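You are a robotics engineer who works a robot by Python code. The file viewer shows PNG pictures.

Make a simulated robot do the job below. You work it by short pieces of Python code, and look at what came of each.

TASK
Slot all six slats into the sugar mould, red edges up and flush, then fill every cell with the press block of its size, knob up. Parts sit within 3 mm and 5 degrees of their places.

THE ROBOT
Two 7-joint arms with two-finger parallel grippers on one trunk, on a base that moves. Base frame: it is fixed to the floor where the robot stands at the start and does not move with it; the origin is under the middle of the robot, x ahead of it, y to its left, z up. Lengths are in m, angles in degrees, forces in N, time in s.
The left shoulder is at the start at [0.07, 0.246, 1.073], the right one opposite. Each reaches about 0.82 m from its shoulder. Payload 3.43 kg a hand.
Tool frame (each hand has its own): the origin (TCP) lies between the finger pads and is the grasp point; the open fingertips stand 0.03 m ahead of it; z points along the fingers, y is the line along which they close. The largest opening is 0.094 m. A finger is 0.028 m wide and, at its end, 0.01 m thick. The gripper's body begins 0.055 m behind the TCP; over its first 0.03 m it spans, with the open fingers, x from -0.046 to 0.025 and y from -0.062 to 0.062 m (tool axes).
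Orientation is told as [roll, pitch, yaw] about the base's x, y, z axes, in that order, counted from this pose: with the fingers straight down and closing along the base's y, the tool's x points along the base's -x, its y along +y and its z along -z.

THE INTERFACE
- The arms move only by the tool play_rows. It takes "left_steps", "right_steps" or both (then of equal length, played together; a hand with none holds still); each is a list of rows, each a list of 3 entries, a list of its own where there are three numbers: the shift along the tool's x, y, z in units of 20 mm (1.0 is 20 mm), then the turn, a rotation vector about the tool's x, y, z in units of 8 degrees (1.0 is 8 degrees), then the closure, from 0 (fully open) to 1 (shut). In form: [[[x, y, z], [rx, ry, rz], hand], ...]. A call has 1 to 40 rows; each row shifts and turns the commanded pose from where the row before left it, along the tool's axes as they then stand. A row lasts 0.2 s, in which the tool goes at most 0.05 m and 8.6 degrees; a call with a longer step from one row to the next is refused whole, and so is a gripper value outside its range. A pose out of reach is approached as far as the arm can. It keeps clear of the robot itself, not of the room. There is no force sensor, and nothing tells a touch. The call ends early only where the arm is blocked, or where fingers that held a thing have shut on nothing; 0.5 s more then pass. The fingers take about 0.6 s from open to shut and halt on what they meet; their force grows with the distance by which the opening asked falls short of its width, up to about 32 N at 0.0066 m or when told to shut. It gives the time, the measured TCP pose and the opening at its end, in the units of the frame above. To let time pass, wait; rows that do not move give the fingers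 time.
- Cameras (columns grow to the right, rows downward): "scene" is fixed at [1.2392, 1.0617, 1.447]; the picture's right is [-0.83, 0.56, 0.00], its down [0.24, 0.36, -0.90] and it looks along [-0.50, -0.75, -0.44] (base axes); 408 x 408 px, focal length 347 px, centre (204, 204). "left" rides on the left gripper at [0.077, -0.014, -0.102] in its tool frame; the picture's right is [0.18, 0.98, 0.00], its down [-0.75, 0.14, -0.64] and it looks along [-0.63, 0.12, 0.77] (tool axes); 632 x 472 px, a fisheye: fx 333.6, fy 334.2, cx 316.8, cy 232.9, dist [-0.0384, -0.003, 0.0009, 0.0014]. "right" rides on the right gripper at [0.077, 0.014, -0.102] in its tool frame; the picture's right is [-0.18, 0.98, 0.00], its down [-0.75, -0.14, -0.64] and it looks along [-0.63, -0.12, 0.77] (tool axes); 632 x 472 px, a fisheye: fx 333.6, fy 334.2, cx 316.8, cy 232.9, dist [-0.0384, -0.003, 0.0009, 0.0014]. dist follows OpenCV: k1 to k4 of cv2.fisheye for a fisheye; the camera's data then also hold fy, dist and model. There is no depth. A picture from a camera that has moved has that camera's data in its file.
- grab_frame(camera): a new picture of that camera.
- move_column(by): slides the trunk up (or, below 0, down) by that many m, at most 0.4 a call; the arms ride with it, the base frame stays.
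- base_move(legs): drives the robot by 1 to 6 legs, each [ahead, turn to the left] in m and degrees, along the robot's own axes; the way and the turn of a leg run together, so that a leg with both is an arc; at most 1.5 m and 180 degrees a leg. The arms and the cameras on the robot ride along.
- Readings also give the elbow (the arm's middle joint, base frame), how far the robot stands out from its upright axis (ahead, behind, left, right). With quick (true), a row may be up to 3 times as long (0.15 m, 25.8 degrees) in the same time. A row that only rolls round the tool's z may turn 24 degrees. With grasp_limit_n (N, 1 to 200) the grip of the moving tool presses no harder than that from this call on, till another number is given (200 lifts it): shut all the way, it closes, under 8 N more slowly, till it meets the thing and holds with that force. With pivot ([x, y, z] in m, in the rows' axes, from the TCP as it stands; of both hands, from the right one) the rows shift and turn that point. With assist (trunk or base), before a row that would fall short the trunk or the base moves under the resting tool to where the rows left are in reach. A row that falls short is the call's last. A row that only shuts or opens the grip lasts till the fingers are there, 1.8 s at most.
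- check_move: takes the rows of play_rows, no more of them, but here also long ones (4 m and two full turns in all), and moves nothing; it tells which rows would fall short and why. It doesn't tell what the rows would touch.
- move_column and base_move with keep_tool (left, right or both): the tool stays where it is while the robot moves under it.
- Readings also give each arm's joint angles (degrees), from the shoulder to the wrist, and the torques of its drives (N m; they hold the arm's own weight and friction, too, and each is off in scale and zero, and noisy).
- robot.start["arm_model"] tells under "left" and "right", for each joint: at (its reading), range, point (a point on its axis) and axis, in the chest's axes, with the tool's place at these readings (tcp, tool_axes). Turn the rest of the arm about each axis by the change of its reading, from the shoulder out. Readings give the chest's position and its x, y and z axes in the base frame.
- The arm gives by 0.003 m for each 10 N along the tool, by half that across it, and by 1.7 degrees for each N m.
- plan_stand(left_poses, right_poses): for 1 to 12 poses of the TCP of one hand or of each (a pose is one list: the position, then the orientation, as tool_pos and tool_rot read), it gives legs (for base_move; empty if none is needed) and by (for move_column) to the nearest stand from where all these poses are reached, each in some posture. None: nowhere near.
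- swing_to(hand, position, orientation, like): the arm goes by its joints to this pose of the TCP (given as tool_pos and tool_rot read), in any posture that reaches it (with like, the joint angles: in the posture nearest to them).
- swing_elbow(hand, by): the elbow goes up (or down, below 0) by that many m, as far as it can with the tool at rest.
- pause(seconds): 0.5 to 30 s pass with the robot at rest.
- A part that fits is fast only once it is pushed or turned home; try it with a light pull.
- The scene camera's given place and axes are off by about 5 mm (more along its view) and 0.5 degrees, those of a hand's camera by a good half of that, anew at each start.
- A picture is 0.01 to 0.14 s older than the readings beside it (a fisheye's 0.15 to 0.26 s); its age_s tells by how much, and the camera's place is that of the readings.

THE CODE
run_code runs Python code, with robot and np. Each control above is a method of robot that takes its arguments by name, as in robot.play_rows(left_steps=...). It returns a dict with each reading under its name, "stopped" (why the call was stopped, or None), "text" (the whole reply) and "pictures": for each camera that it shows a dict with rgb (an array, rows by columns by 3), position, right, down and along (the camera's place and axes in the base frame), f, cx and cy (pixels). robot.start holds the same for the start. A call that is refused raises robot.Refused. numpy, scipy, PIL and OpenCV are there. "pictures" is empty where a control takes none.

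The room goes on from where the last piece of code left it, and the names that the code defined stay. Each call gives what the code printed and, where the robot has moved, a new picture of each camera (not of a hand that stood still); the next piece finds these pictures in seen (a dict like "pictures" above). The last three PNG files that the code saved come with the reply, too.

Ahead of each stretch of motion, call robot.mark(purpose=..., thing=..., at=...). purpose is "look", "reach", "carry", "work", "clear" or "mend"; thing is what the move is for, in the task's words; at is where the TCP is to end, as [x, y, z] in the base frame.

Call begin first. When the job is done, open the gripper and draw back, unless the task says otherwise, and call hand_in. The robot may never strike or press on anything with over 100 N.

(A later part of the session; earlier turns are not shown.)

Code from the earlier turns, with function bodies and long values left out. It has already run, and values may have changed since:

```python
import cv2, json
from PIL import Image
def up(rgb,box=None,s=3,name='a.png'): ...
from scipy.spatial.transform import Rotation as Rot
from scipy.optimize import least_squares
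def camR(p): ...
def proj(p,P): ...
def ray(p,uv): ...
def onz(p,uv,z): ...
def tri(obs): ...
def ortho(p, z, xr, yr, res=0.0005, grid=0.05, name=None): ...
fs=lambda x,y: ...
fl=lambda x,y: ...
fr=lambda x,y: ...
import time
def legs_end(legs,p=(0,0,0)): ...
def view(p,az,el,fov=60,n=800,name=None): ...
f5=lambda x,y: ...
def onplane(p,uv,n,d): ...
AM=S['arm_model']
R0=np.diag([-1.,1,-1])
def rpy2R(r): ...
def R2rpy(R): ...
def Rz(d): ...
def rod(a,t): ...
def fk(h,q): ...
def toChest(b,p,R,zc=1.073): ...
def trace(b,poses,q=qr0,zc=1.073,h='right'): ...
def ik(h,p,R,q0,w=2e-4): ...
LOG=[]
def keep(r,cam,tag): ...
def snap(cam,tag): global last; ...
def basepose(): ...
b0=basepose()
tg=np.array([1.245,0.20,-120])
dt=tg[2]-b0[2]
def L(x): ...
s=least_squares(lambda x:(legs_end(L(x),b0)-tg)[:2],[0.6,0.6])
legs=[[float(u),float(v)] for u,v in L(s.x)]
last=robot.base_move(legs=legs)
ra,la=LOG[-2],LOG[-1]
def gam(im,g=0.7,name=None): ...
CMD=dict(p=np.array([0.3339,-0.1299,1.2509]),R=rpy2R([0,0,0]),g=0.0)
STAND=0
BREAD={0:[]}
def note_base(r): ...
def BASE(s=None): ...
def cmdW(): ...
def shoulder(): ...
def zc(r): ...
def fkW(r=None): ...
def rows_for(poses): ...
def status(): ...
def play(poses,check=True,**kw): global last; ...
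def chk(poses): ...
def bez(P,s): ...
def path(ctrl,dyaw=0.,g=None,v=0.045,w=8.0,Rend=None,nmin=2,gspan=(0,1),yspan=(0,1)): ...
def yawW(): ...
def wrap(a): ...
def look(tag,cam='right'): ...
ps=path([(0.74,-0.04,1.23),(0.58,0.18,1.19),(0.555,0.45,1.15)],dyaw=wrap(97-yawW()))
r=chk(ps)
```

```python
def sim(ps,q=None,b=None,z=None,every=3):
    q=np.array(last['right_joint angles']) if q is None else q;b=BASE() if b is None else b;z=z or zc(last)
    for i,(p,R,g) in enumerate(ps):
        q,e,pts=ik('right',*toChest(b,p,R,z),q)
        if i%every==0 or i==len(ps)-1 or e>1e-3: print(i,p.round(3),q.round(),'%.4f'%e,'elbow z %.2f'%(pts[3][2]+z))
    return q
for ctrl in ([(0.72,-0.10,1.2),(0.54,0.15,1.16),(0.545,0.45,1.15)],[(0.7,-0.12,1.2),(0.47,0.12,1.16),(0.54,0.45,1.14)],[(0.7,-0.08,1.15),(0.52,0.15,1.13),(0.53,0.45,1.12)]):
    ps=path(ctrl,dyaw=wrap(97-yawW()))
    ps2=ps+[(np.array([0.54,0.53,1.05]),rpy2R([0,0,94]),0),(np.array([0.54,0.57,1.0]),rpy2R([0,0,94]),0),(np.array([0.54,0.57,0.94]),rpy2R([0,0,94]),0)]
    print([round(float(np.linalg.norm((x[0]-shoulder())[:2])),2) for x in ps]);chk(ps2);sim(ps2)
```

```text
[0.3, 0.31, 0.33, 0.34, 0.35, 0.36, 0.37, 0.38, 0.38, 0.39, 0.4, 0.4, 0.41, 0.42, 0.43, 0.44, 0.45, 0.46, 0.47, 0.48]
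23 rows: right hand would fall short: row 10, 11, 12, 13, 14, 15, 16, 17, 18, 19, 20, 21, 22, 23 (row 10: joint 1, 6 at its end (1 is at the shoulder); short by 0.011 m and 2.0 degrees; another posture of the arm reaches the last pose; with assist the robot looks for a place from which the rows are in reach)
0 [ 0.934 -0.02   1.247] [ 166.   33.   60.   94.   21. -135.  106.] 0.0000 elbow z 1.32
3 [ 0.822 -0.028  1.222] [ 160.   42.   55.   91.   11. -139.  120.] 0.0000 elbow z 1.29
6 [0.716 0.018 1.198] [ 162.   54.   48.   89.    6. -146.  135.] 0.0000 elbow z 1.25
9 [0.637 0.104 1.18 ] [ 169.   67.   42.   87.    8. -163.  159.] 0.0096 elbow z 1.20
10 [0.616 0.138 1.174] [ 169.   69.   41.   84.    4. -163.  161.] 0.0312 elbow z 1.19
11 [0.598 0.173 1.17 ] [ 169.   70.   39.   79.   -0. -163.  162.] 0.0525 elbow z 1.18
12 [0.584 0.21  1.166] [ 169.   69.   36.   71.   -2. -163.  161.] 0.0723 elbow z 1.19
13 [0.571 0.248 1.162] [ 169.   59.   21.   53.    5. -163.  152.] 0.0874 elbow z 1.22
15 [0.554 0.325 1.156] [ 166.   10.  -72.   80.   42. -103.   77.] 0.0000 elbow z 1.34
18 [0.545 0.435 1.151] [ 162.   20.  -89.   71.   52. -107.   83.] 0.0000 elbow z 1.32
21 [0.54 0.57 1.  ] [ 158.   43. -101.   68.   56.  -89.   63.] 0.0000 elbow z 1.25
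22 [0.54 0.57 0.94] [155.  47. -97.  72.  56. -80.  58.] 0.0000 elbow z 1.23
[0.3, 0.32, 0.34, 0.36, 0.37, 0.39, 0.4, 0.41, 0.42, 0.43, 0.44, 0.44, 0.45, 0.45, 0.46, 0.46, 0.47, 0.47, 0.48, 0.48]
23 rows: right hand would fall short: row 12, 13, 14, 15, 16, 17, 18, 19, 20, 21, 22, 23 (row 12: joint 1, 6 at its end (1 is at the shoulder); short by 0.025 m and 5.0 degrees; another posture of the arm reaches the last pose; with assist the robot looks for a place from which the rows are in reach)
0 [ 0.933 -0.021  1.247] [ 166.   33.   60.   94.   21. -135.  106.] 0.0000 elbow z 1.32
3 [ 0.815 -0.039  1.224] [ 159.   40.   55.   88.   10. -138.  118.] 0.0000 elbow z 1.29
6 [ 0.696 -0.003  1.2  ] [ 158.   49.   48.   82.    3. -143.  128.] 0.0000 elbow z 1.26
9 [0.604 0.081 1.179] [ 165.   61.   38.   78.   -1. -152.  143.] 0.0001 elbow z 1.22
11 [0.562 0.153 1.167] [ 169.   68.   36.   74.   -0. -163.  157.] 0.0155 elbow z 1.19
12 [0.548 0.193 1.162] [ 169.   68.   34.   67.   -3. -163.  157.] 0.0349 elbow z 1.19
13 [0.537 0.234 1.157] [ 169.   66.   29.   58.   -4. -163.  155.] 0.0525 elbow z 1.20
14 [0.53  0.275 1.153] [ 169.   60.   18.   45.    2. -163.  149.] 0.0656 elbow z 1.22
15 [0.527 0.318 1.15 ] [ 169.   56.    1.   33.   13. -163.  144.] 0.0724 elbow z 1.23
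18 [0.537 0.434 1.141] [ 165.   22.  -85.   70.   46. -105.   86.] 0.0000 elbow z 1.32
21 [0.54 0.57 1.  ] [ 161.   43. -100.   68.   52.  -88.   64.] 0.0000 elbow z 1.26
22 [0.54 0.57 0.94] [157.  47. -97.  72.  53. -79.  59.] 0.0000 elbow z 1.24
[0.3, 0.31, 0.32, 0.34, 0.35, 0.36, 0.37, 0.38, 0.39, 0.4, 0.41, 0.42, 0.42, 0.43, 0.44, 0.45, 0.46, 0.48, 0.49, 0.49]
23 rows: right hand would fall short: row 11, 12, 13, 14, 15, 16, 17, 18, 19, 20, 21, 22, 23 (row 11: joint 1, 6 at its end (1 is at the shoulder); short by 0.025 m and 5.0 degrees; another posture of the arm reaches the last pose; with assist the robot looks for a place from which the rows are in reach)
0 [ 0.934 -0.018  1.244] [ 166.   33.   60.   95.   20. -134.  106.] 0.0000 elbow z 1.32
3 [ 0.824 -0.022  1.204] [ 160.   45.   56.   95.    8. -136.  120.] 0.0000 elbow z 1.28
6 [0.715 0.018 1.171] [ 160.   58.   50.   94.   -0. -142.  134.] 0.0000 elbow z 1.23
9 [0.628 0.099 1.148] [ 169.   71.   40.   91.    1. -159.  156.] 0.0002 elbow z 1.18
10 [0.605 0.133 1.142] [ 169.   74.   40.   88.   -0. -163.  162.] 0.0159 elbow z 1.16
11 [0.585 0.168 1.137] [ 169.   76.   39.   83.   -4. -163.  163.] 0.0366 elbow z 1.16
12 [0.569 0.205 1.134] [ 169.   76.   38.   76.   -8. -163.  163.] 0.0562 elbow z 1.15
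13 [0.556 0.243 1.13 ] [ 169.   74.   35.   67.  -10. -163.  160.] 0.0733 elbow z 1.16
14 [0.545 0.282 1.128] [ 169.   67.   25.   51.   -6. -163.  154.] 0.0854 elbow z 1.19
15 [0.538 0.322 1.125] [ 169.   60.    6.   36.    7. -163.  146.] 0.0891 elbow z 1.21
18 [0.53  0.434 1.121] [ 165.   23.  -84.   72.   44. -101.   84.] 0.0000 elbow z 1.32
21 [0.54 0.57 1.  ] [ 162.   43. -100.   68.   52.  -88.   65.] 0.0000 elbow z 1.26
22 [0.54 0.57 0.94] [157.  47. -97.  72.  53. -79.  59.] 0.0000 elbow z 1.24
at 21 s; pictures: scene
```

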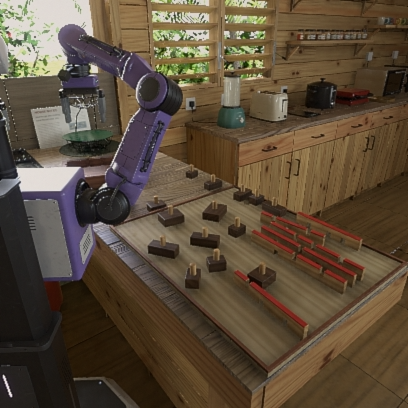

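```python
def posture(p,R,b=None,z=None,h='right',seed=None):
    b=BASE() if b is None else b;z=z or zc(last)
    pc,Rc=toChest(b,p,R,z);sg=-1 if h=='right' else 1
    az=np.degrees(np.arctan2(-sg*pc[1]+0.246,pc[0]-0.07));yw=-sg*R2rpy(Rc)[2]
    j7=(60+az-yw+180)%360-180
    x0=np.radians(seed if seed is not None else [150,25,np.clip(30+1.1*az,-140,140),75,np.clip(-0.5*az,-30,60),-105,np.clip(j7,-165,165)])
    lo,hi=np.radians(np.array(AM[h]['range']).T);mg=0.35;x0=np.clip(x0,lo+0.03,hi-0.03)
    def f(x):
        pp,RR,pts,ax=fk(h,np.degrees(x))
        return np.r_[pp-pc,0.3*Rot.from_matrix(RR@Rc.T).as_rotvec(),0.01*(pts[3][2]-0.35),0.005*(np.clip(x-hi+mg,0,None)-np.clip(lo+mg-x,0,None))]
    s=least_squares(f,x0,bounds=(lo+0.02,hi-0.02),max_nfev=200)
    q=np.degrees(s.x);return q,np.linalg.norm(s.fun[:6])
def jpath(q1,q0=None,b=None):
    q0=np.array(last['right_joint angles']) if q0 is None else q0;b=BASE() if b is None else b
    for s in np.linspace(0,1,7):
        p,R,pts,_=fk('right',q0+(q1-q0)*s);print('   ',Rz(b[2])@p+[b[0],b[1],zc(last)],R2rpy(Rz(b[2])@R).round(1))
def swing(p,R,q=None):
    global last
    p=np.array(p,float)
    if q is None:
        q,e=posture(p,R);assert e<2e-3,(q,e)
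    last=robot.swing_to(hand='right',position=p.tolist(),orientation=R2rpy(R).tolist(),like=[float(x) for x in q])
    note_base(last);CMD.update(p=p,R=R);status();return last
# from here on the commanded pose is kept in the floor frame
p_,R_=cmdW();CMD.update(p=p_,R=R_)
def cmdW(): return CMD['p'].copy(),CMD['R'].copy()
def play(poses,**kw):
    global last
    last=robot.play_rows(right_steps=rows_for(poses),**kw)
    CMD.update(p=np.array(poses[-1][0]),R=poses[-1][1],g=poses[-1][2])
    note_base(last);status();return last
tp,tR=np.array([0.555,0.45,1.15]),rpy2R([0,0,96])
q,e=posture(tp,tR);print(q,e);jpath(q)
robot.mark(purpose='reach',thing='first slat (long, three notches on top)',at=[0.54,0.568,0.94])
swing(tp,tR,q);v=look('overC')
gam(ortho(v,0.937,(0.38,0.92),(0.28,0.80),0.0004,0.05),0.8,'r.png');
```

```text
[ 153.1163   21.026   -99.4113   72.4123   66.0509 -111.2002   79.4324] 6.231442454480789e-06
    [ 0.9506 -0.0137  1.251 ] [   0.    -0.1 -121.2]
    [ 0.8518 -0.0319  1.1804] [   1.8   18.4 -142.3]
    [ 0.7505 -0.0047  1.1123] [  -2.5   30.6 -168.2]
    [0.6569 0.0689 1.0609] [-10.   33.4 162.3]
    [0.5844 0.1826 1.0422] [-13.9  27.  135.3]
    [0.547  0.3191 1.07  ] [-10.3  14.8 113.9]
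    [0.555 0.45  1.15 ] [ 0. -0. 96.]
cmd [0.555 0.45  1.15 ] [ 0.  0. 96.] | fk-cmd [-1.1  0.5  0.6] [ 0.15 -0.08 -0.07] | read-cmd [ 0.2  1.  -0.4] [ 0.11 -0.09 -0.  ]
  q [152.5, 21.4, -99.9, 71.9, 67.0, -111.8, 79.5] open 0.0943 elbow z 1.3043 zc 1.073 tq [5.12, -10.44, -4.68, -4.24, 0.03, 0.07, 0.0] t 25.7  []
at 26 s; pictures: scene, right, r.png
```

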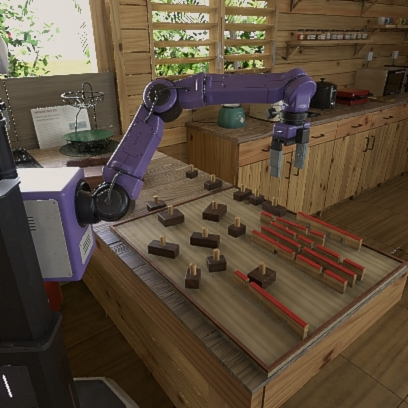

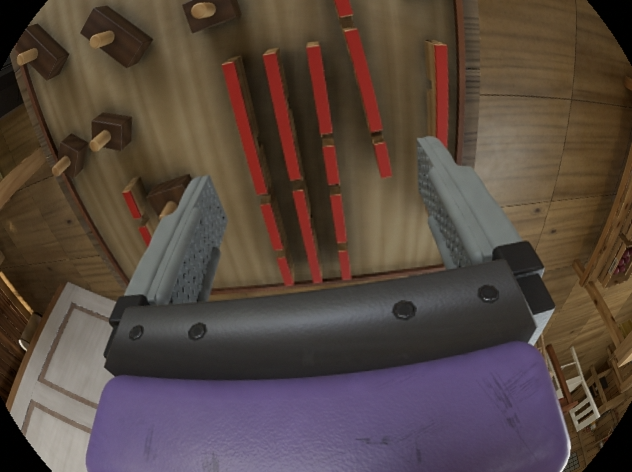

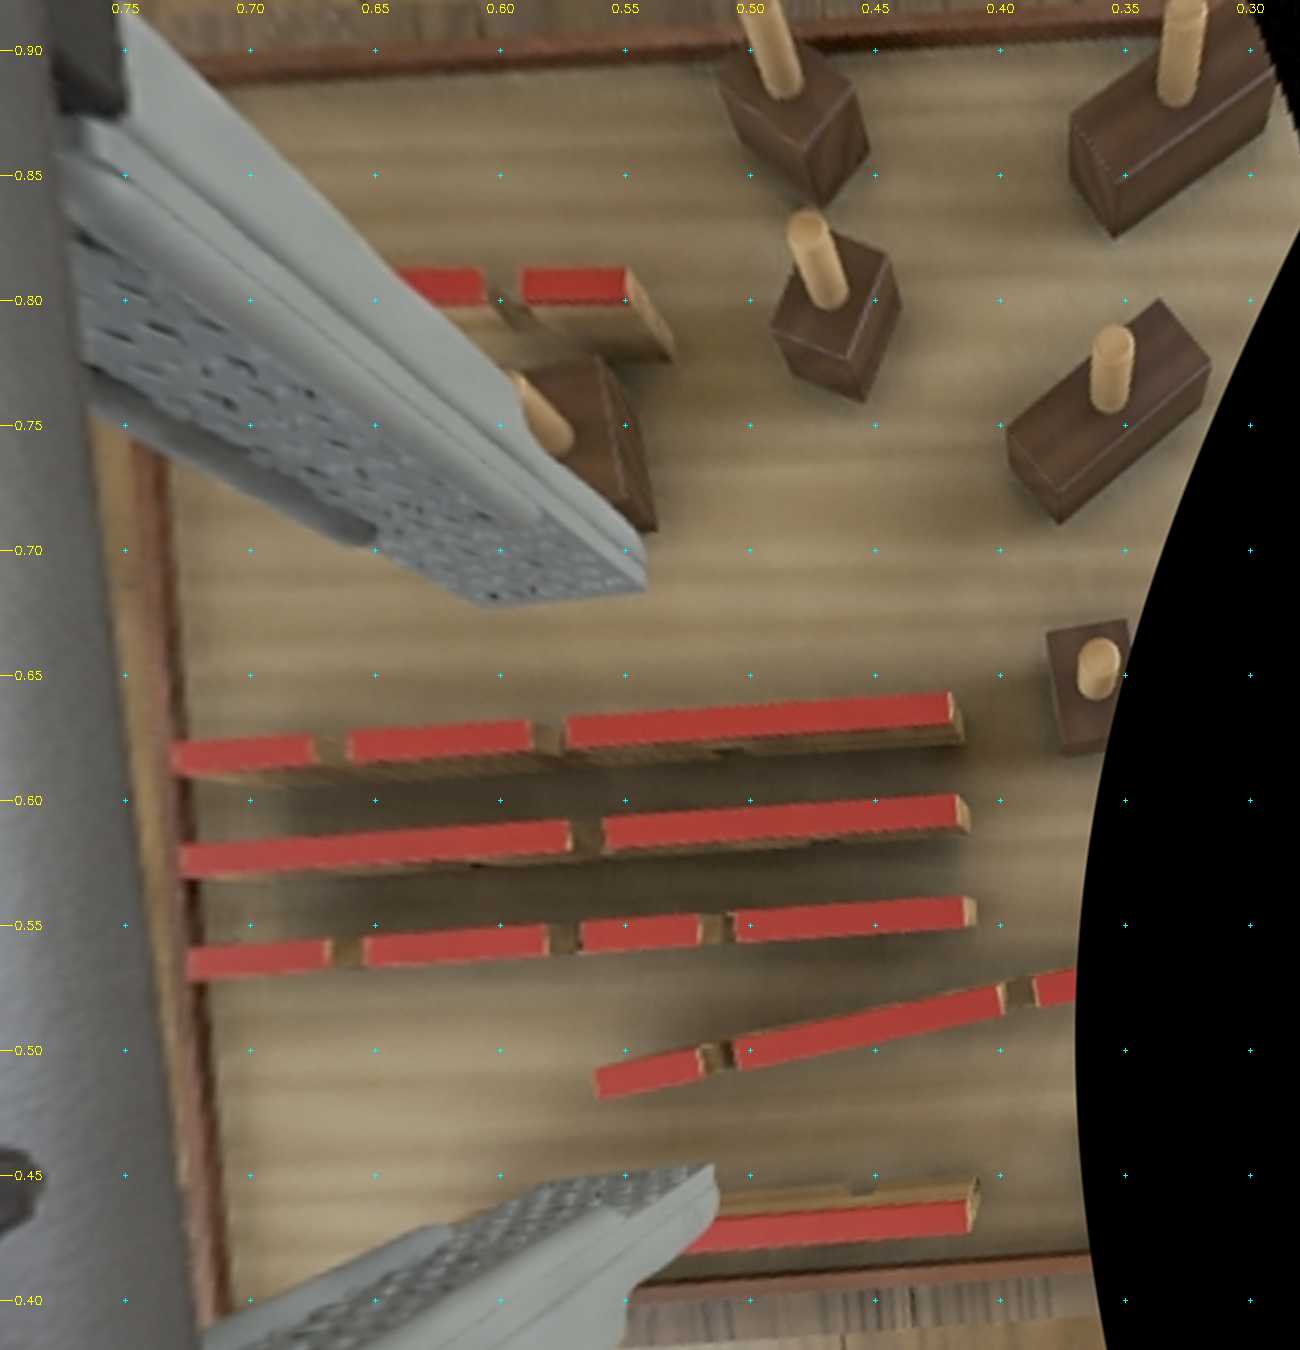

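```python
src=r'''
from scipy.ndimage import map_coordinates,gaussian_filter
# parameters are in mm and degrees
PAR={};PRI={}
def addpar(k,v,sig):
    PAR[k]=np.array(v,float);PRI[k]=(np.array(v,float),np.array(sig,float)*np.ones(len(v)))
def rv2R(v): return Rot.from_rotvec(np.radians(v)).as_matrix()
HE0={}
for c,pp in (('right',0.014),('left',-0.014)):
    vs=[p for p in LOG if p['cam']==c]
    HE0[c]=(np.mean([p['tR'].T@(p['position']-p['tp']) for p in vs],0),Rot.from_matrix([p['tR'].T@camR(p) for p in vs]).mean().as_matrix())
def addview(p):
    k='v%d'%p['i']
    if k in PAR or p['cam']=='scene': return
    hp,hR=HE0[p['cam']];R=camR(p)@hR.T;t=p['tp'];sig=[1.1]*3+[0.07]*3
    if 'cmd' in p and p['cam']=='right':
        b=BASE(p['stand']);Rb=Rz(b[2]);pf,Rf,_,_=fk('right',p['q']);pf=Rb@pf+[b[0],b[1],p['zc']]
        t=0.3*t+0.35*pf+0.35*p['cmd'][0] if np.linalg.norm(pf-p['cmd'][0])<0.003 else 0.5*(t+pf)
        sig=[0.6]*3+[0.06]*3
    p['t0']=t;p['R0']=R;addpar(k,np.zeros(6),sig)
def tcp(p):
    d=PAR['v%d'%p['i']];return p['t0']+d[:3]/1e3,rv2R(d[3:])@p['R0']
def cam(p):
    d=PAR['he_'+p['cam']]
    if p['cam']=='scene': o=p['position']+d[:3]/1e3;R=rv2R(d[3:])@camR(p)
    else:
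        addview(p);t,Rt=tcp(p);hp,hR=HE0[p['cam']];o=t+Rt@(hp+d[:3]/1e3);R=Rt@rv2R(d[3:])@hR
    q=dict(p);q.update(position=o,right=R[:,0],down=R[:,1],along=R[:,2]);return q
def rect(x0,x1,y0,y1,z): return [[(x0,y0,z),(x1,y0,z)],[(x1,y0,z),(x1,y1,z)],[(x1,y1,z),(x0,y1,z)],[(x0,y1,z),(x0,y0,z)]]
class Obj:
    """placed: kind 'tray'/'table'/'mould' (x,y,yaw) or 'hand' (6 values in the tool frame); seen in views i0<=i<i1"""
    def __init__(s,name,key,kind,i0=0,i1=10**6): s.name=name;s.key=key;s.kind=kind;s.i0=i0;s.i1=i1
    def pose(s,p=None):
        v=PAR[s.key]
        if s.kind=='hand':
            t,R=tcp(p);return t+R@R0.T@v[:3]/1e3,R@R0.T@Rot.from_euler('zyx',v[[5,4,3]],degrees=True).as_matrix()
        z=PAR['z'][{'table':0,'tray':1,'mould':2}[s.kind]]
        if len(v)==6: return np.array([v[0],v[1],z+v[3]])/1e3,Rz(v[2])@rv2R([v[4],v[5],0])
        return np.array([v[0],v[1],z])/1e3,Rz(v[2])
    def world(s,p,c):
        t,R=s.pose(p);E=np.array(s.edges(R.T@(c['position']-t)*1e3),float)/1e3;return E@R.T+t
SL={'C':('L','ttt'),'E':('L','btt'),'D':('L','btb'),'B':('S','tbt'),'F':('S','tbb'),'A':('S','bbb')}
class Slat(Obj):
    def deps(s): return [s.key,'z','slat','dim'+SL[s.name][0]]
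    def segs(s,w):
        k,pat=SL[s.name];d=PAR['dim'+k];nw=PAR['slat'][2];xs=[-d[0]/2]
        for i in range(3):
            if pat[i]==w: xs+=[d[1+i]-nw/2,d[1+i]+nw/2]
        xs.append(d[0]/2);return np.array(xs).reshape(-1,2)
    def edges(s,o):
        t,h,nw=PAR['slat'][:3];E=[]
        for a,b in s.segs('t'): E+=rect(a,b,-t/2,t/2,h)
        s.red=len(E);return E
    def boxes(s):
        t,h,nw=PAR['slat'][:3]
        return [((a,-t/2,h/2),(b,t/2,h)) for a,b in s.segs('t')]+[((a,-t/2,0),(b,t/2,h/2)) for a,b in s.segs('b')]
class Block(Obj):
    red=0
    def deps(s): return [s.key,'z','blk','size'+s.name]
    def edges(s,o):
        a,b=PAR['size'+s.name]/2;h,r,k=PAR['blk'];E=rect(-a,a,-b,b,h)+rect(-a,a,-b,b,0)
        E+=[[(x,y,0),(x,y,h)] for x in(-a,a) for y in(-b,b)]
        d=max(np.hypot(o[0],o[1]),r*1.01);a0=np.arctan2(o[1],o[0]);da=np.arccos(r/d)
        pt=lambda t,z:(r*np.cos(t),r*np.sin(t),z)
        E+=[[pt(a0+da,h),pt(a0+da,h+k)],[pt(a0-da,h+k),pt(a0-da,h)]]
        ts=np.linspace(a0+da,a0+2*np.pi-da,9);E+=[[pt(t0,h+k),pt(t1,h+k)] for t0,t1 in zip(ts[:-1],ts[1:])]
        return E
    def boxes(s):
        a,b=PAR['size'+s.name]/2;h,r,k=PAR['blk'];return [((-a,-b,0),(a,b,h)),((-r,-r,h),(r,r,h+k))]
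class Mould(Obj):
    red=0
    def deps(s): return [s.key,'z','mdim','dimL','dimS']
    # x along the long slats (alpha end at -x), y along the short ones (gamma end at -y)
    def edges(s,o):
        A,B,W,sw,sd,H=PAR['mdim'];A/=2;B/=2;zf=PAR['z'][2]-PAR['z'][0];X=PAR['dimL'][1:4];Y=PAR['dimS'][1:4]
        E=rect(-A-W,A+W,-B-W,B+W,H)+rect(-A-W,A+W,-B-W,B+W,0)+[[(x,y,0),(x,y,H)] for x in(-A-W,A+W) for y in(-B-W,B+W)]
        for sg in(-1,1):
            for f,C,l,n in((lambda u,w,z:(u,sg*w,z),X,A,B),(lambda u,w,z:(sg*w,u,z),Y,B,A)):
                pl=[(-l,n)]
                for c in C:
                    pl+=[(c-sw/2,n),(c-sw/2,n+sd),(c+sw/2,n+sd),(c+sw/2,n)]
                    E+=[[f(c+e*sw/2,n,zf),f(c+e*sw/2,n,H)] for e in(-1,1)]
                pl.append((l,n));E+=[[f(*a,H),f(*b,H)] for a,b in zip(pl[:-1],pl[1:])]
        return E
    def boxes(s):
        A,B,W,sw,sd,H=PAR['mdim'];A/=2;B/=2;X=PAR['dimL'][1:4];Y=PAR['dimS'][1:4];O=[]
        for sg in(-1,1):
            for f,C,l,n in((lambda u,w,z:(u,sg*w,z),X,A,B),(lambda u,w,z:(sg*w,u,z),Y,B,A)):
                O.append((f(-l-W,n+sd,0),f(l+W,n+W,H)))
                for a,b in np.r_[-l-W,np.c_[C-sw/2,C+sw/2].ravel(),l+W].reshape(-1,2): O.append((f(a,n,0),f(b,n+W,H)))
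        return [(np.minimum(a,b),np.maximum(a,b)) for a,b in O]
OBJ=[]
def hits(X,o,t,R,boxes,grow):
    x=(X-t)@R*1e3;d=(o-t)@R*1e3-x;d[np.abs(d)<1e-9]=1e-9;out=np.zeros(len(X),bool)
    for lo,hi in boxes:
        a=(np.array(lo)-grow-x)/d;b=(np.array(hi)+grow-x)/d
        out|=np.maximum(np.minimum(a,b).max(1),0)<np.minimum(np.maximum(a,b).min(1),1)
    return out
def gripboxes(op):
    o=op*500;return [((-15,o-1,-60),(15,o+11,31)),((-15,-o-11,-60),(15,-o+1,31)),((-16,o,-60),(16,o+16,14)),((-16,-o-16,-60),(16,-o,14)),((-48,-66,-130),(28,66,-53))]
MEAS={}
def measure(p,rng=3.0,only=None):
    c=cam(p);o=c['position'];obs=[b for b in OBJ if b.i0<=p['i']<b.i1];Hh,Ww=p['rgb'].shape[:2]
    im=p['rgb'].astype(np.float32);ch=[im[...,k] for k in range(3)];allS=[]
    for b in obs:
        E=b.world(p,c);uv=proj(c,E);ln=np.linalg.norm(uv[:,1]-uv[:,0],axis=1);ei=[];ts=[]
        for i,l in enumerate(ln):
            if isinstance(b,Block) and i>=14: tt=[0.5]
            elif l<5: continue
            else: tt=np.linspace(2.2/l,1-2.2/l,int(min(60,max(1,(l-2)//2.5)))) if l>7 else [0.5]
            ei+=[i]*len(tt);ts+=list(tt)
        if not ei: continue
        ei=np.array(ei);ts=np.array(ts);X=E[ei,0]*(1-ts[:,None])+E[ei,1]*ts[:,None];D=E[ei,1]-E[ei,0]
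        u=proj(c,X);tg=proj(c,X+1e-3*D)-u;tg/=np.linalg.norm(tg,axis=1,keepdims=True)+1e-12;n=np.c_[-tg[:,1],tg[:,0]]
        ok=(u[:,0]>4)&(u[:,0]<Ww-5)&(u[:,1]>4)&(u[:,1]<Hh-5)&((X-o)@c['along']>0)
        if p['cam']!='scene':
            ok&=np.hypot(u[:,0]-p['cx'],u[:,1]-p['cy'])<345
            if not ok.any(): continue
            t,R=tcp(p);ok&=~hits(X,o,t,R,gripboxes(p['open']),1.5)
        if 'mask' in p: ok&=p['mask'](u)
        for b2 in obs:
            if not ok.any(): break
            t,R=b2.pose(p);bx=b2.boxes()
            if b2 is b and isinstance(b,Block): ok&=~hits(X,o,t,R,bx[:1],-0.05)&((ei>=12)|~hits(X,o,t,R,bx[1:],1.0))
            else: ok&=~hits(X,o,t,R,bx,-0.05 if b2 is b or (b2.kind=='mould' or isinstance(b2,Mould)) else 1.0)
        if ok.any(): allS.append((b,ei[ok],ts[ok],u[ok],n[ok]))
    for k in [k for k in MEAS if k[0]==p['i'] and (only is None or k[1] in only)]: del MEAS[k]
    if not allS: return
    U=np.vstack([a[3] for a in allS]);N=np.vstack([a[4] for a in allS]);ID=np.concatenate([np.minimum(a[1],12 if isinstance(a[0],Block) else 999)+1000*j for j,a in enumerate(allS)])
    for j,(b,ei,ts,u,n) in enumerate(allS):
        if only is not None and b.key not in only: continue
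        st=np.arange(-rng-1.5,rng+1.51,0.25);Q=u[:,None]+n[:,None]*st[None,:,None]
        V=np.stack([map_coordinates(x,[Q[...,1],Q[...,0]],order=1,mode='nearest') for x in ch],-1)
        G=gaussian_filter(V,(0,2.5,0),order=(0,1,0),mode='nearest')*4
        if b.red: M=-(G[...,0]-1.3*G[...,1]);thr=12;ok=np.ones(len(u),bool)
        else:
            M=np.linalg.norm(G,axis=-1);thr=5.0
            if isinstance(b,Block):
                kn=ei>=12;M[kn]=np.maximum(0,-(G[kn,:,0]*1.0+G[kn,:,1]*0.6-G[kn,:,2]*0.3))
            myid=np.minimum(ei,12 if isinstance(b,Block) else 999)+1000*j
            ok=~((np.linalg.norm(u[:,None]-U[None],axis=2)<2.8)&(myid[:,None]!=ID[None])&(np.abs(n@N.T)>0.8)).any(1)
        Mw=M*np.exp(-0.5*(st/(rng*0.9))**2);k=np.clip(Mw.argmax(1),3,len(st)-4);r=np.arange(len(k))
        for _ in range(2): k=k+(M[r,k+1]>M[r,k])*1-((M[r,k-1]>M[r,k])&(M[r,k+1]<=M[r,k]))*1
        m0,m1,m2=M[r,k-1],M[r,k],M[r,k+1];ok&=(m1>=m0)&(m1>=m2)&(m1>thr)&(np.abs(st[k])<=rng)
        off=st[k]+0.25*0.5*(m0-m2)/np.minimum(m0-2*m1+m2,-1e-6)
        if ok.sum()>=4: MEAS[(p['i'],b.key)]=dict(p=p,b=b,ei=ei[ok],ts=ts[ok],u=(u+n*off[:,None])[ok],n=n[ok],w=np.clip(m1[ok]/(thr*2.5),0.4,1),tot=len(ok))
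def resid(m):
    c=cam(m['p']);E=m['b'].world(m['p'],c);ts=m['ts'][:,None];X=E[m['ei'],0]*(1-ts)+E[m['ei'],1]*ts
    return ((proj(c,X)-m['u'])*m['n']).sum(1)
COV={}
def solve(free=None,it=4,sc=0.6,views=None,sig=0.7):
    ms=[m for k,m in MEAS.items() if views is None or k[0] in views]
    dep=lambda m:[k for k in m['b'].deps()+['he_'+m['p']['cam'],'v%d'%m['p']['i']] if k in PAR and (free is None or k in free)]
    ms=[m for m in ms if dep(m)];keys=sorted({k for m in ms for k in dep(m)});ix={};n=0
    for k in keys: ix[k]=np.arange(n,n+len(PAR[k]));n+=len(PAR[k])
    for _ in range(it):
        Hs=np.zeros((n,n));g=np.zeros(n)
        for k in keys: Hs[ix[k],ix[k]]+=1/PRI[k][1]**2;g[ix[k]]+=(PAR[k]-PRI[k][0])/PRI[k][1]**2
        for m in ms:
            r=resid(m);J=[];I=[]
            for k in dep(m):
                for j in range(len(PAR[k])):
                    PAR[k][j]+=1e-3;J.append((resid(m)-r)/1e-3);PAR[k][j]-=1e-3;I.append(ix[k][j])
            cnt=np.bincount(m['ei'])[m['ei']]
            J=np.array(J).T;w=m['w']/(1+(r/sc)**2)/sig**2/np.sqrt(np.maximum(1,cnt/6));Hs[np.ix_(I,I)]+=J.T@(J*w[:,None]);g[I]+=J.T@(w*r)
        d=-np.linalg.solve(Hs,g)
        for k in keys: PAR[k]+=d[ix[k]]
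    C=np.sqrt(np.diag(np.linalg.inv(Hs)))
    for k in keys: COV[k]=C[ix[k]]
    return float(np.median(np.abs(np.concatenate([resid(m) for m in ms]))))
def overlay(p,name,box=None,s=2.5,g=0.8,pts=True):
    c=cam(p);im=gam(p['rgb'],g);box=box or (0,0,im.shape[1],min(im.shape[0],330 if p['cam']!='scene' else 408))
    im=cv2.resize(im[box[1]:box[3],box[0]:box[2]],None,fx=s,fy=s,interpolation=cv2.INTER_CUBIC)
    f=lambda u:((u-np.array(box[:2])+0.5)*s-0.5)
    for k,m in MEAS.items():
        if k[0]!=p['i']: continue
        r=resid(m)
        for u,e in zip(f(m['u']+m['n']*r[:,None]),r): cv2.circle(im,tuple(np.round(u*8).astype(int).tolist()),9,(0,255,0) if abs(e)<0.6 else (0,120,255),-1,cv2.LINE_AA,3)
    Image.fromarray(im).save(name)
def show(*ks):
    for k in ks: print(k,PAR[k].round(2),'+-',COV.get(k,np.zeros(1)).round(2))
'''
open('fit.py','w').write(src);exec(src)
print(HE0)
addpar('he_right',np.zeros(6),[3]*3+[0.3]*3);addpar('he_left',np.zeros(6),[3]*3+[0.3]*3);addpar('he_scene',np.zeros(6),[6]*3+[0.5]*3)
addpar('z',[887,897,897],5);addpar('slat',[12,40,14],[1,0.01,1]);addpar('blk',[28,8,32],4)
addpar('dimL',[310,-56,5,92],4);addpar('dimS',[224,-61,12,61],4);addpar('mdim',[294,209,20,14,10,50],4)
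print([(p['i'],p['cam'],p['tag']) for p in LOG])
gam(ortho(v,0.925,(0.55,0.95),(0.26,0.66),0.0004,0.02),0.8,'r.png');
gam(ortho(ra,0.915,(0.4,0.9),(-0.25,0.4),0.0005,0.05),0.8,'m.png');
gam(ortho(LOG[2],0.915,(0.38,0.7),(-0.25,0.4),0.0005,0.05),0.8,'l.png');
```

```text
{'right': (array([ 0.0776,  0.0148, -0.1018]), array([[-0.1842, -0.7535, -0.6311],
       [ 0.9829, -0.1412, -0.1183],
       [ 0.    , -0.6421,  0.7666]])), 'left': (array([ 0.0777, -0.0148, -0.1021]), array([[ 0.1842, -0.7545, -0.6299],
       [ 0.9829,  0.1413,  0.1181],
       [-0.0001, -0.6409,  0.7676]]))}
[(0, 'scene', 'start'), (1, 'left', 'start'), (2, 'right', 'start'), (3, 'right', 'way'), (4, 'left', 'way'), (5, 'right', 'arr'), (6, 'left', 'arr'), (7, 'right', 'overC')]
at 26 s; pictures: r.png, m.png, l.png
```

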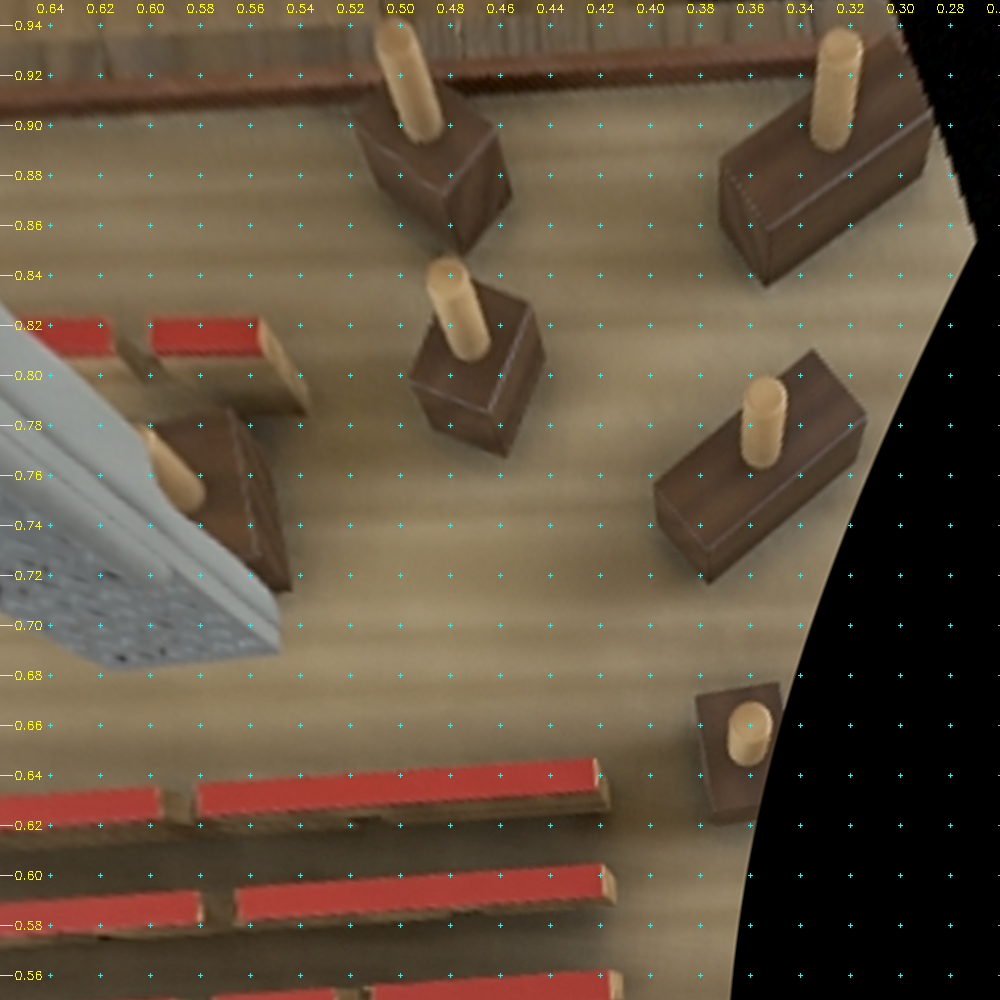

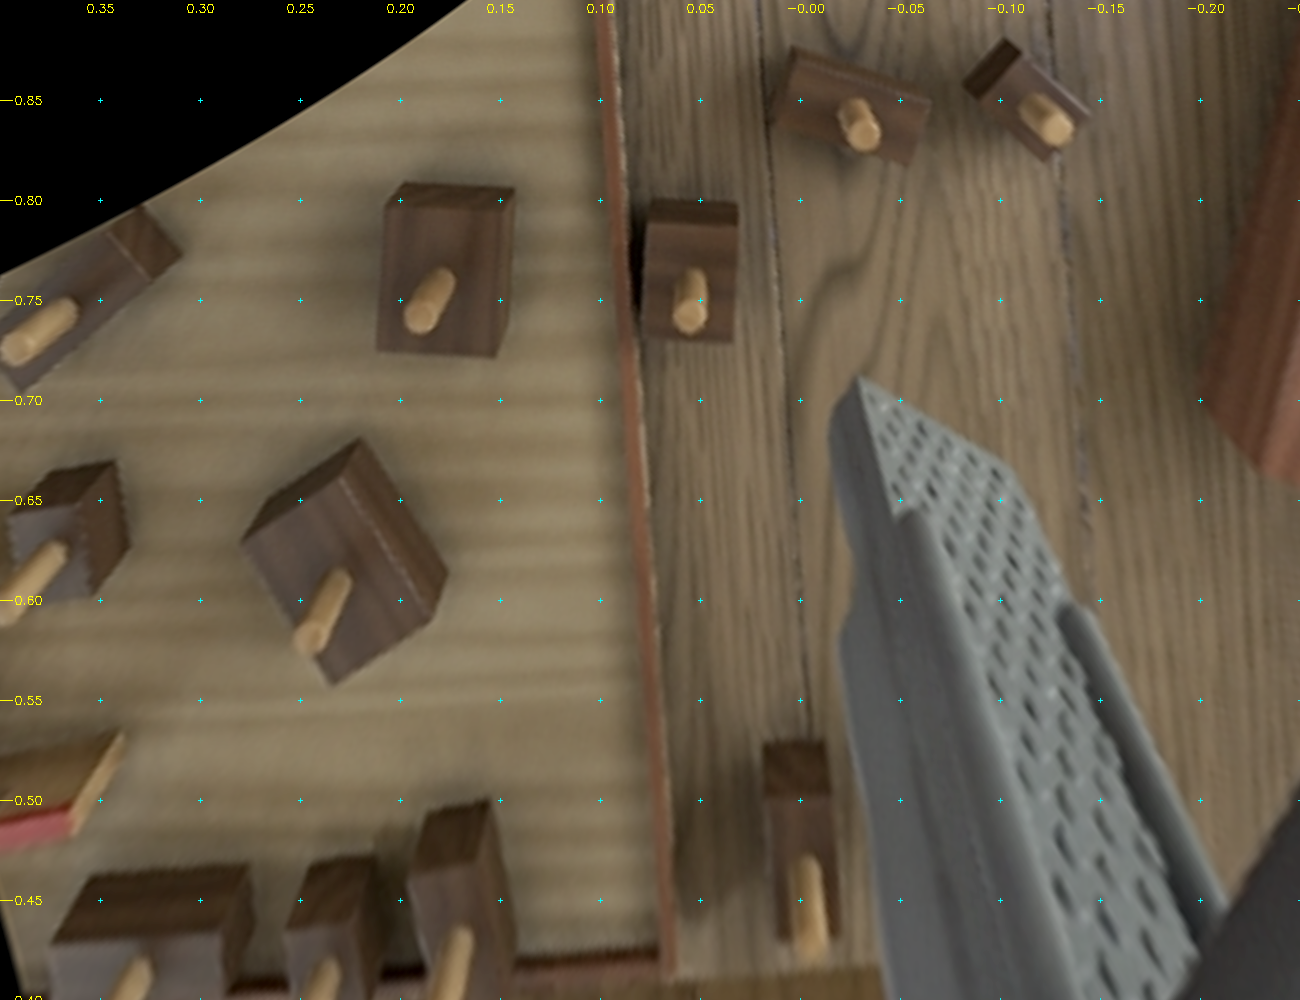

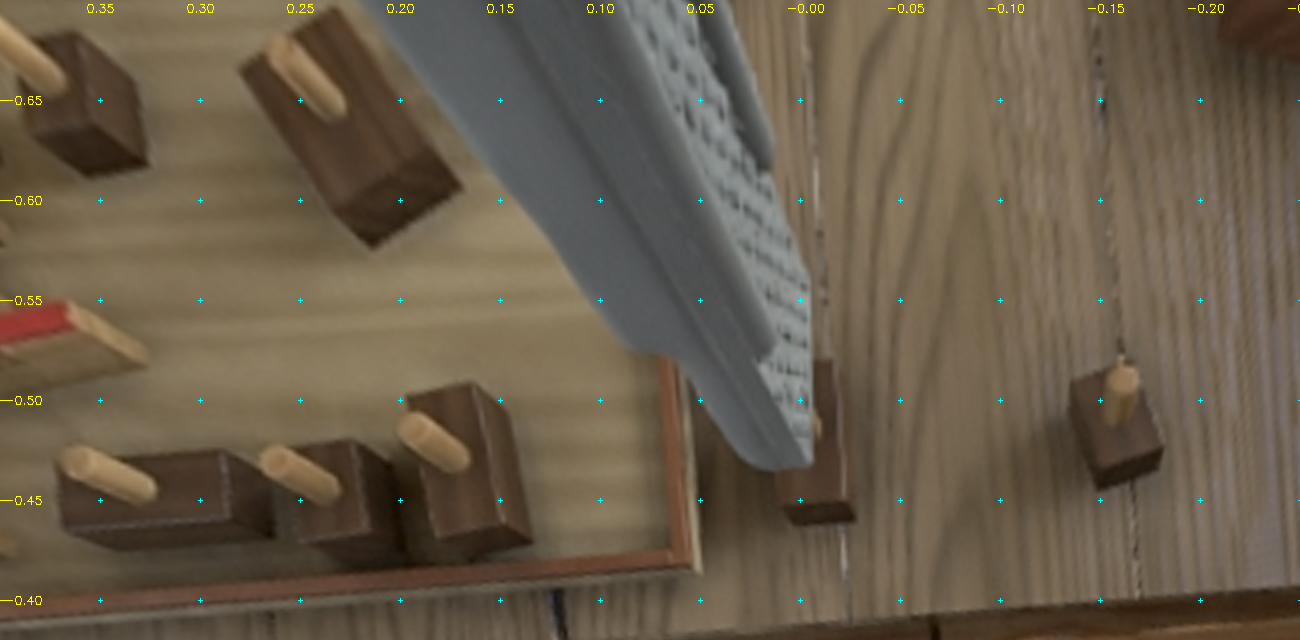

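```python
BI={1:(489,-158,22,45,33),2:(479,-4,3,70,32),3:(843,-112,47,43,31),4:(849,-24,70,70,34),5:(765,53,-1,57,44),6:(462,162,12,70,33),7:(448,225,5,45,33),8:(448,315,93,82,33),9:(634,221,32,82,57),10:(772,175,-3,70,57),11:(648,358,8,46,33),12:(763,353,-50,82,33),13:(889,325,-55,82,33),14:(808,468,-25,44,33),15:(895,486,50,60,33),16:(750,583,15,57,46)}
OBJ.clear();MEAS.clear();OB={}
def addobj(o): OBJ.append(o);OB[o.key]=o;return o
for k,t in BI.items():
    addpar('b%d'%k,t[:3],[20,20,20]);addpar('size%d'%k,t[3:],20);addobj(Block(str(k),'b%d'%k,'table' if k<=5 else 'tray'))
for k,t in dict(C=(543,569,93.8),D=(584,572,-86.2),E=(625,575,93.8),B=(506,452,-78),A=(423,523,93.8),F=(804,660,90)).items():
    addpar('s'+k,t,[20,20,20]);addobj(Slat(k,'s'+k,'tray'))
addpar('m',[800,-373,163.8],20);addobj(Mould('m','m','table'))
VS=[LOG[i] for i in(0,1,2,5,6,7)]
t0=time.time()
for rng,sc in((6,3),(5,2),(3,1),(2.5,0.7),(2,0.5)):
    for p in VS: measure(p,rng if p['cam']!='scene' else min(rng,3))
    print(solve(it=3,sc=sc),time.time()-t0)
show(*[k for k in PAR])
overlay(LOG[7],'r.png');overlay(LOG[1],'l.png');overlay(LOG[0],'s.png',(40,140,380,350),4.5)
```

```text
0.5380436784122123 2.31282901763916
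0.3914030883887963 4.692738771438599
0.29448244760171055 6.2940897941589355
0.24736621788720586 8.297043561935425
0.2294473278288396 10.414222478866577
he_right [-0.54 -0.6   1.26 -0.69  0.31  0.13] +- [0.75 0.67 1.82 0.06 0.08 0.08]
he_left [-2.98  0.72  4.78 -0.09  0.18  0.38] +- [1.07 1.09 1.87 0.08 0.09 0.09]
he_scene [ 9.49 13.45 15.02  0.35 -0.09  0.07] +- [2.15 1.93 2.37 0.06 0.08 0.09]
z [889.04 901.46 897.  ] +- [1.84 1.83 5.  ]
slat [12.54 40.   15.46] +- [0.09 0.01 0.24]
blk [27.71  7.68 28.09] +- [0.18 0.08 0.23]
dimL [301.42 -54.17   6.02  90.33] +- [0.82 0.42 0.3  0.53]
dimS [217.72 -60.6   12.61  60.28] +- [0.71 0.42 0.73 0.42]
mdim [295.58 209.27  20.97  14.18   8.27  43.56] +- [0.9  1.27 0.24 0.6  0.4  0.51]
b1 [ 487.88 -156.75   18.78] +- [0.75 0.75 1.07]
size1 [45.6  32.95] +- [0.68 0.59]
b2 [480.36  -2.1    4.5 ] +- [0.6  0.61 0.56]
size2 [69.75 31.98] +- [0.61 0.42]
b3 [ 853.79 -115.93   46.64] +- [0.73 0.74 1.02]
size3 [43.61 32.09] +- [0.82 0.59]
b4 [851.58 -27.62  71.88] +- [0.72 0.66 0.81]
size4 [69.96 34.71] +- [0.67 0.69]
b5 [768.09  53.83  -3.1 ] +- [0.65 0.58 0.68]
size5 [57.59 46.06] +- [0.58 0.52]
b6 [462.87 165.41  11.82] +- [0.57 0.59 0.49]
size6 [70.04 33.61] +- [0.48 0.33]
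b7 [448.5  227.47   8.34] +- [0.6  0.66 1.  ]
size7 [46.28 34.74] +- [0.59 0.69]
b8 [449.31 317.77  93.63] +- [0.62 0.67 0.39]
size8 [82.84 33.92] +- [0.59 0.36]
b9 [633.18 223.    33.21] +- [0.55 0.55 0.32]
size9 [82.05 57.49] +- [0.32 0.36]
b10 [775.71 173.75  -3.1 ] +- [0.58 0.58 0.51]
size10 [69.63 57.84] +- [0.42 0.46]
b11 [646.74 359.43   9.87] +- [0.6  0.63 0.71]
size11 [45.68 32.96] +- [0.34 0.45]
b12 [762.11 353.66 -49.84] +- [0.65 0.65 0.33]
size12 [82.18 33.9 ] +- [0.39 0.3 ]
b13 [884.51 326.85 -54.2 ] +- [0.85 0.77 0.68]
size13 [82.03 33.67] +- [0.98 0.51]
b14 [803.19 466.76 -23.7 ] +- [0.81 0.77 0.89]
size14 [46.56 32.29] +- [0.54 0.5 ]
b15 [884.92 483.91  49.86] +- [0.98 0.86 1.22]
size15 [85.99 30.39] +- [1.16 0.86]
b16 [744.75 579.12  10.7 ] +- [0.98 1.13 0.93]
size16 [56.52 49.64] +- [1.22 1.51]
sC [542.7  561.76  93.79] +- [0.76 0.89 0.1 ]
sD [582.56 564.51 -86.2 ] +- [0.76 0.89 0.11]
sE [622.24 567.17  93.79] +- [0.77 0.91 0.11]
sB [507.03 448.85 -78.29] +- [0.68 0.78 0.11]
sA [425.42 519.02  93.77] +- [0.79 0.91 0.17]
sF [795.93 650.31  89.61] +- [1.02 1.13 0.33]
m [ 804.61 -369.25  163.5 ] +- [0.92 1.03 0.12]
v1 [ 0.73  1.25  0.06 -0.01  0.02 -0.01] +- [0.95 0.96 0.93 0.06 0.07 0.06]
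v2 [-0.78 -2.19  0.13  0.02  0.03 -0.14] +- [0.96 0.96 0.77 0.06 0.06 0.05]
v5 [ 1.23 -0.92 -0.6  -0.03  0.01  0.  ] +- [0.98 0.95 0.69 0.06 0.06 0.05]
v6 [-0.81  0.88 -0.7  -0.02 -0.   -0.01] +- [1.   0.98 0.96 0.07 0.06 0.07]
v7 [-0.2   0.19  0.09 -0.02  0.01  0.1 ] +- [0.58 0.59 0.52 0.06 0.05 0.05]
at 26 s; pictures: r.png, l.png, s.png
```

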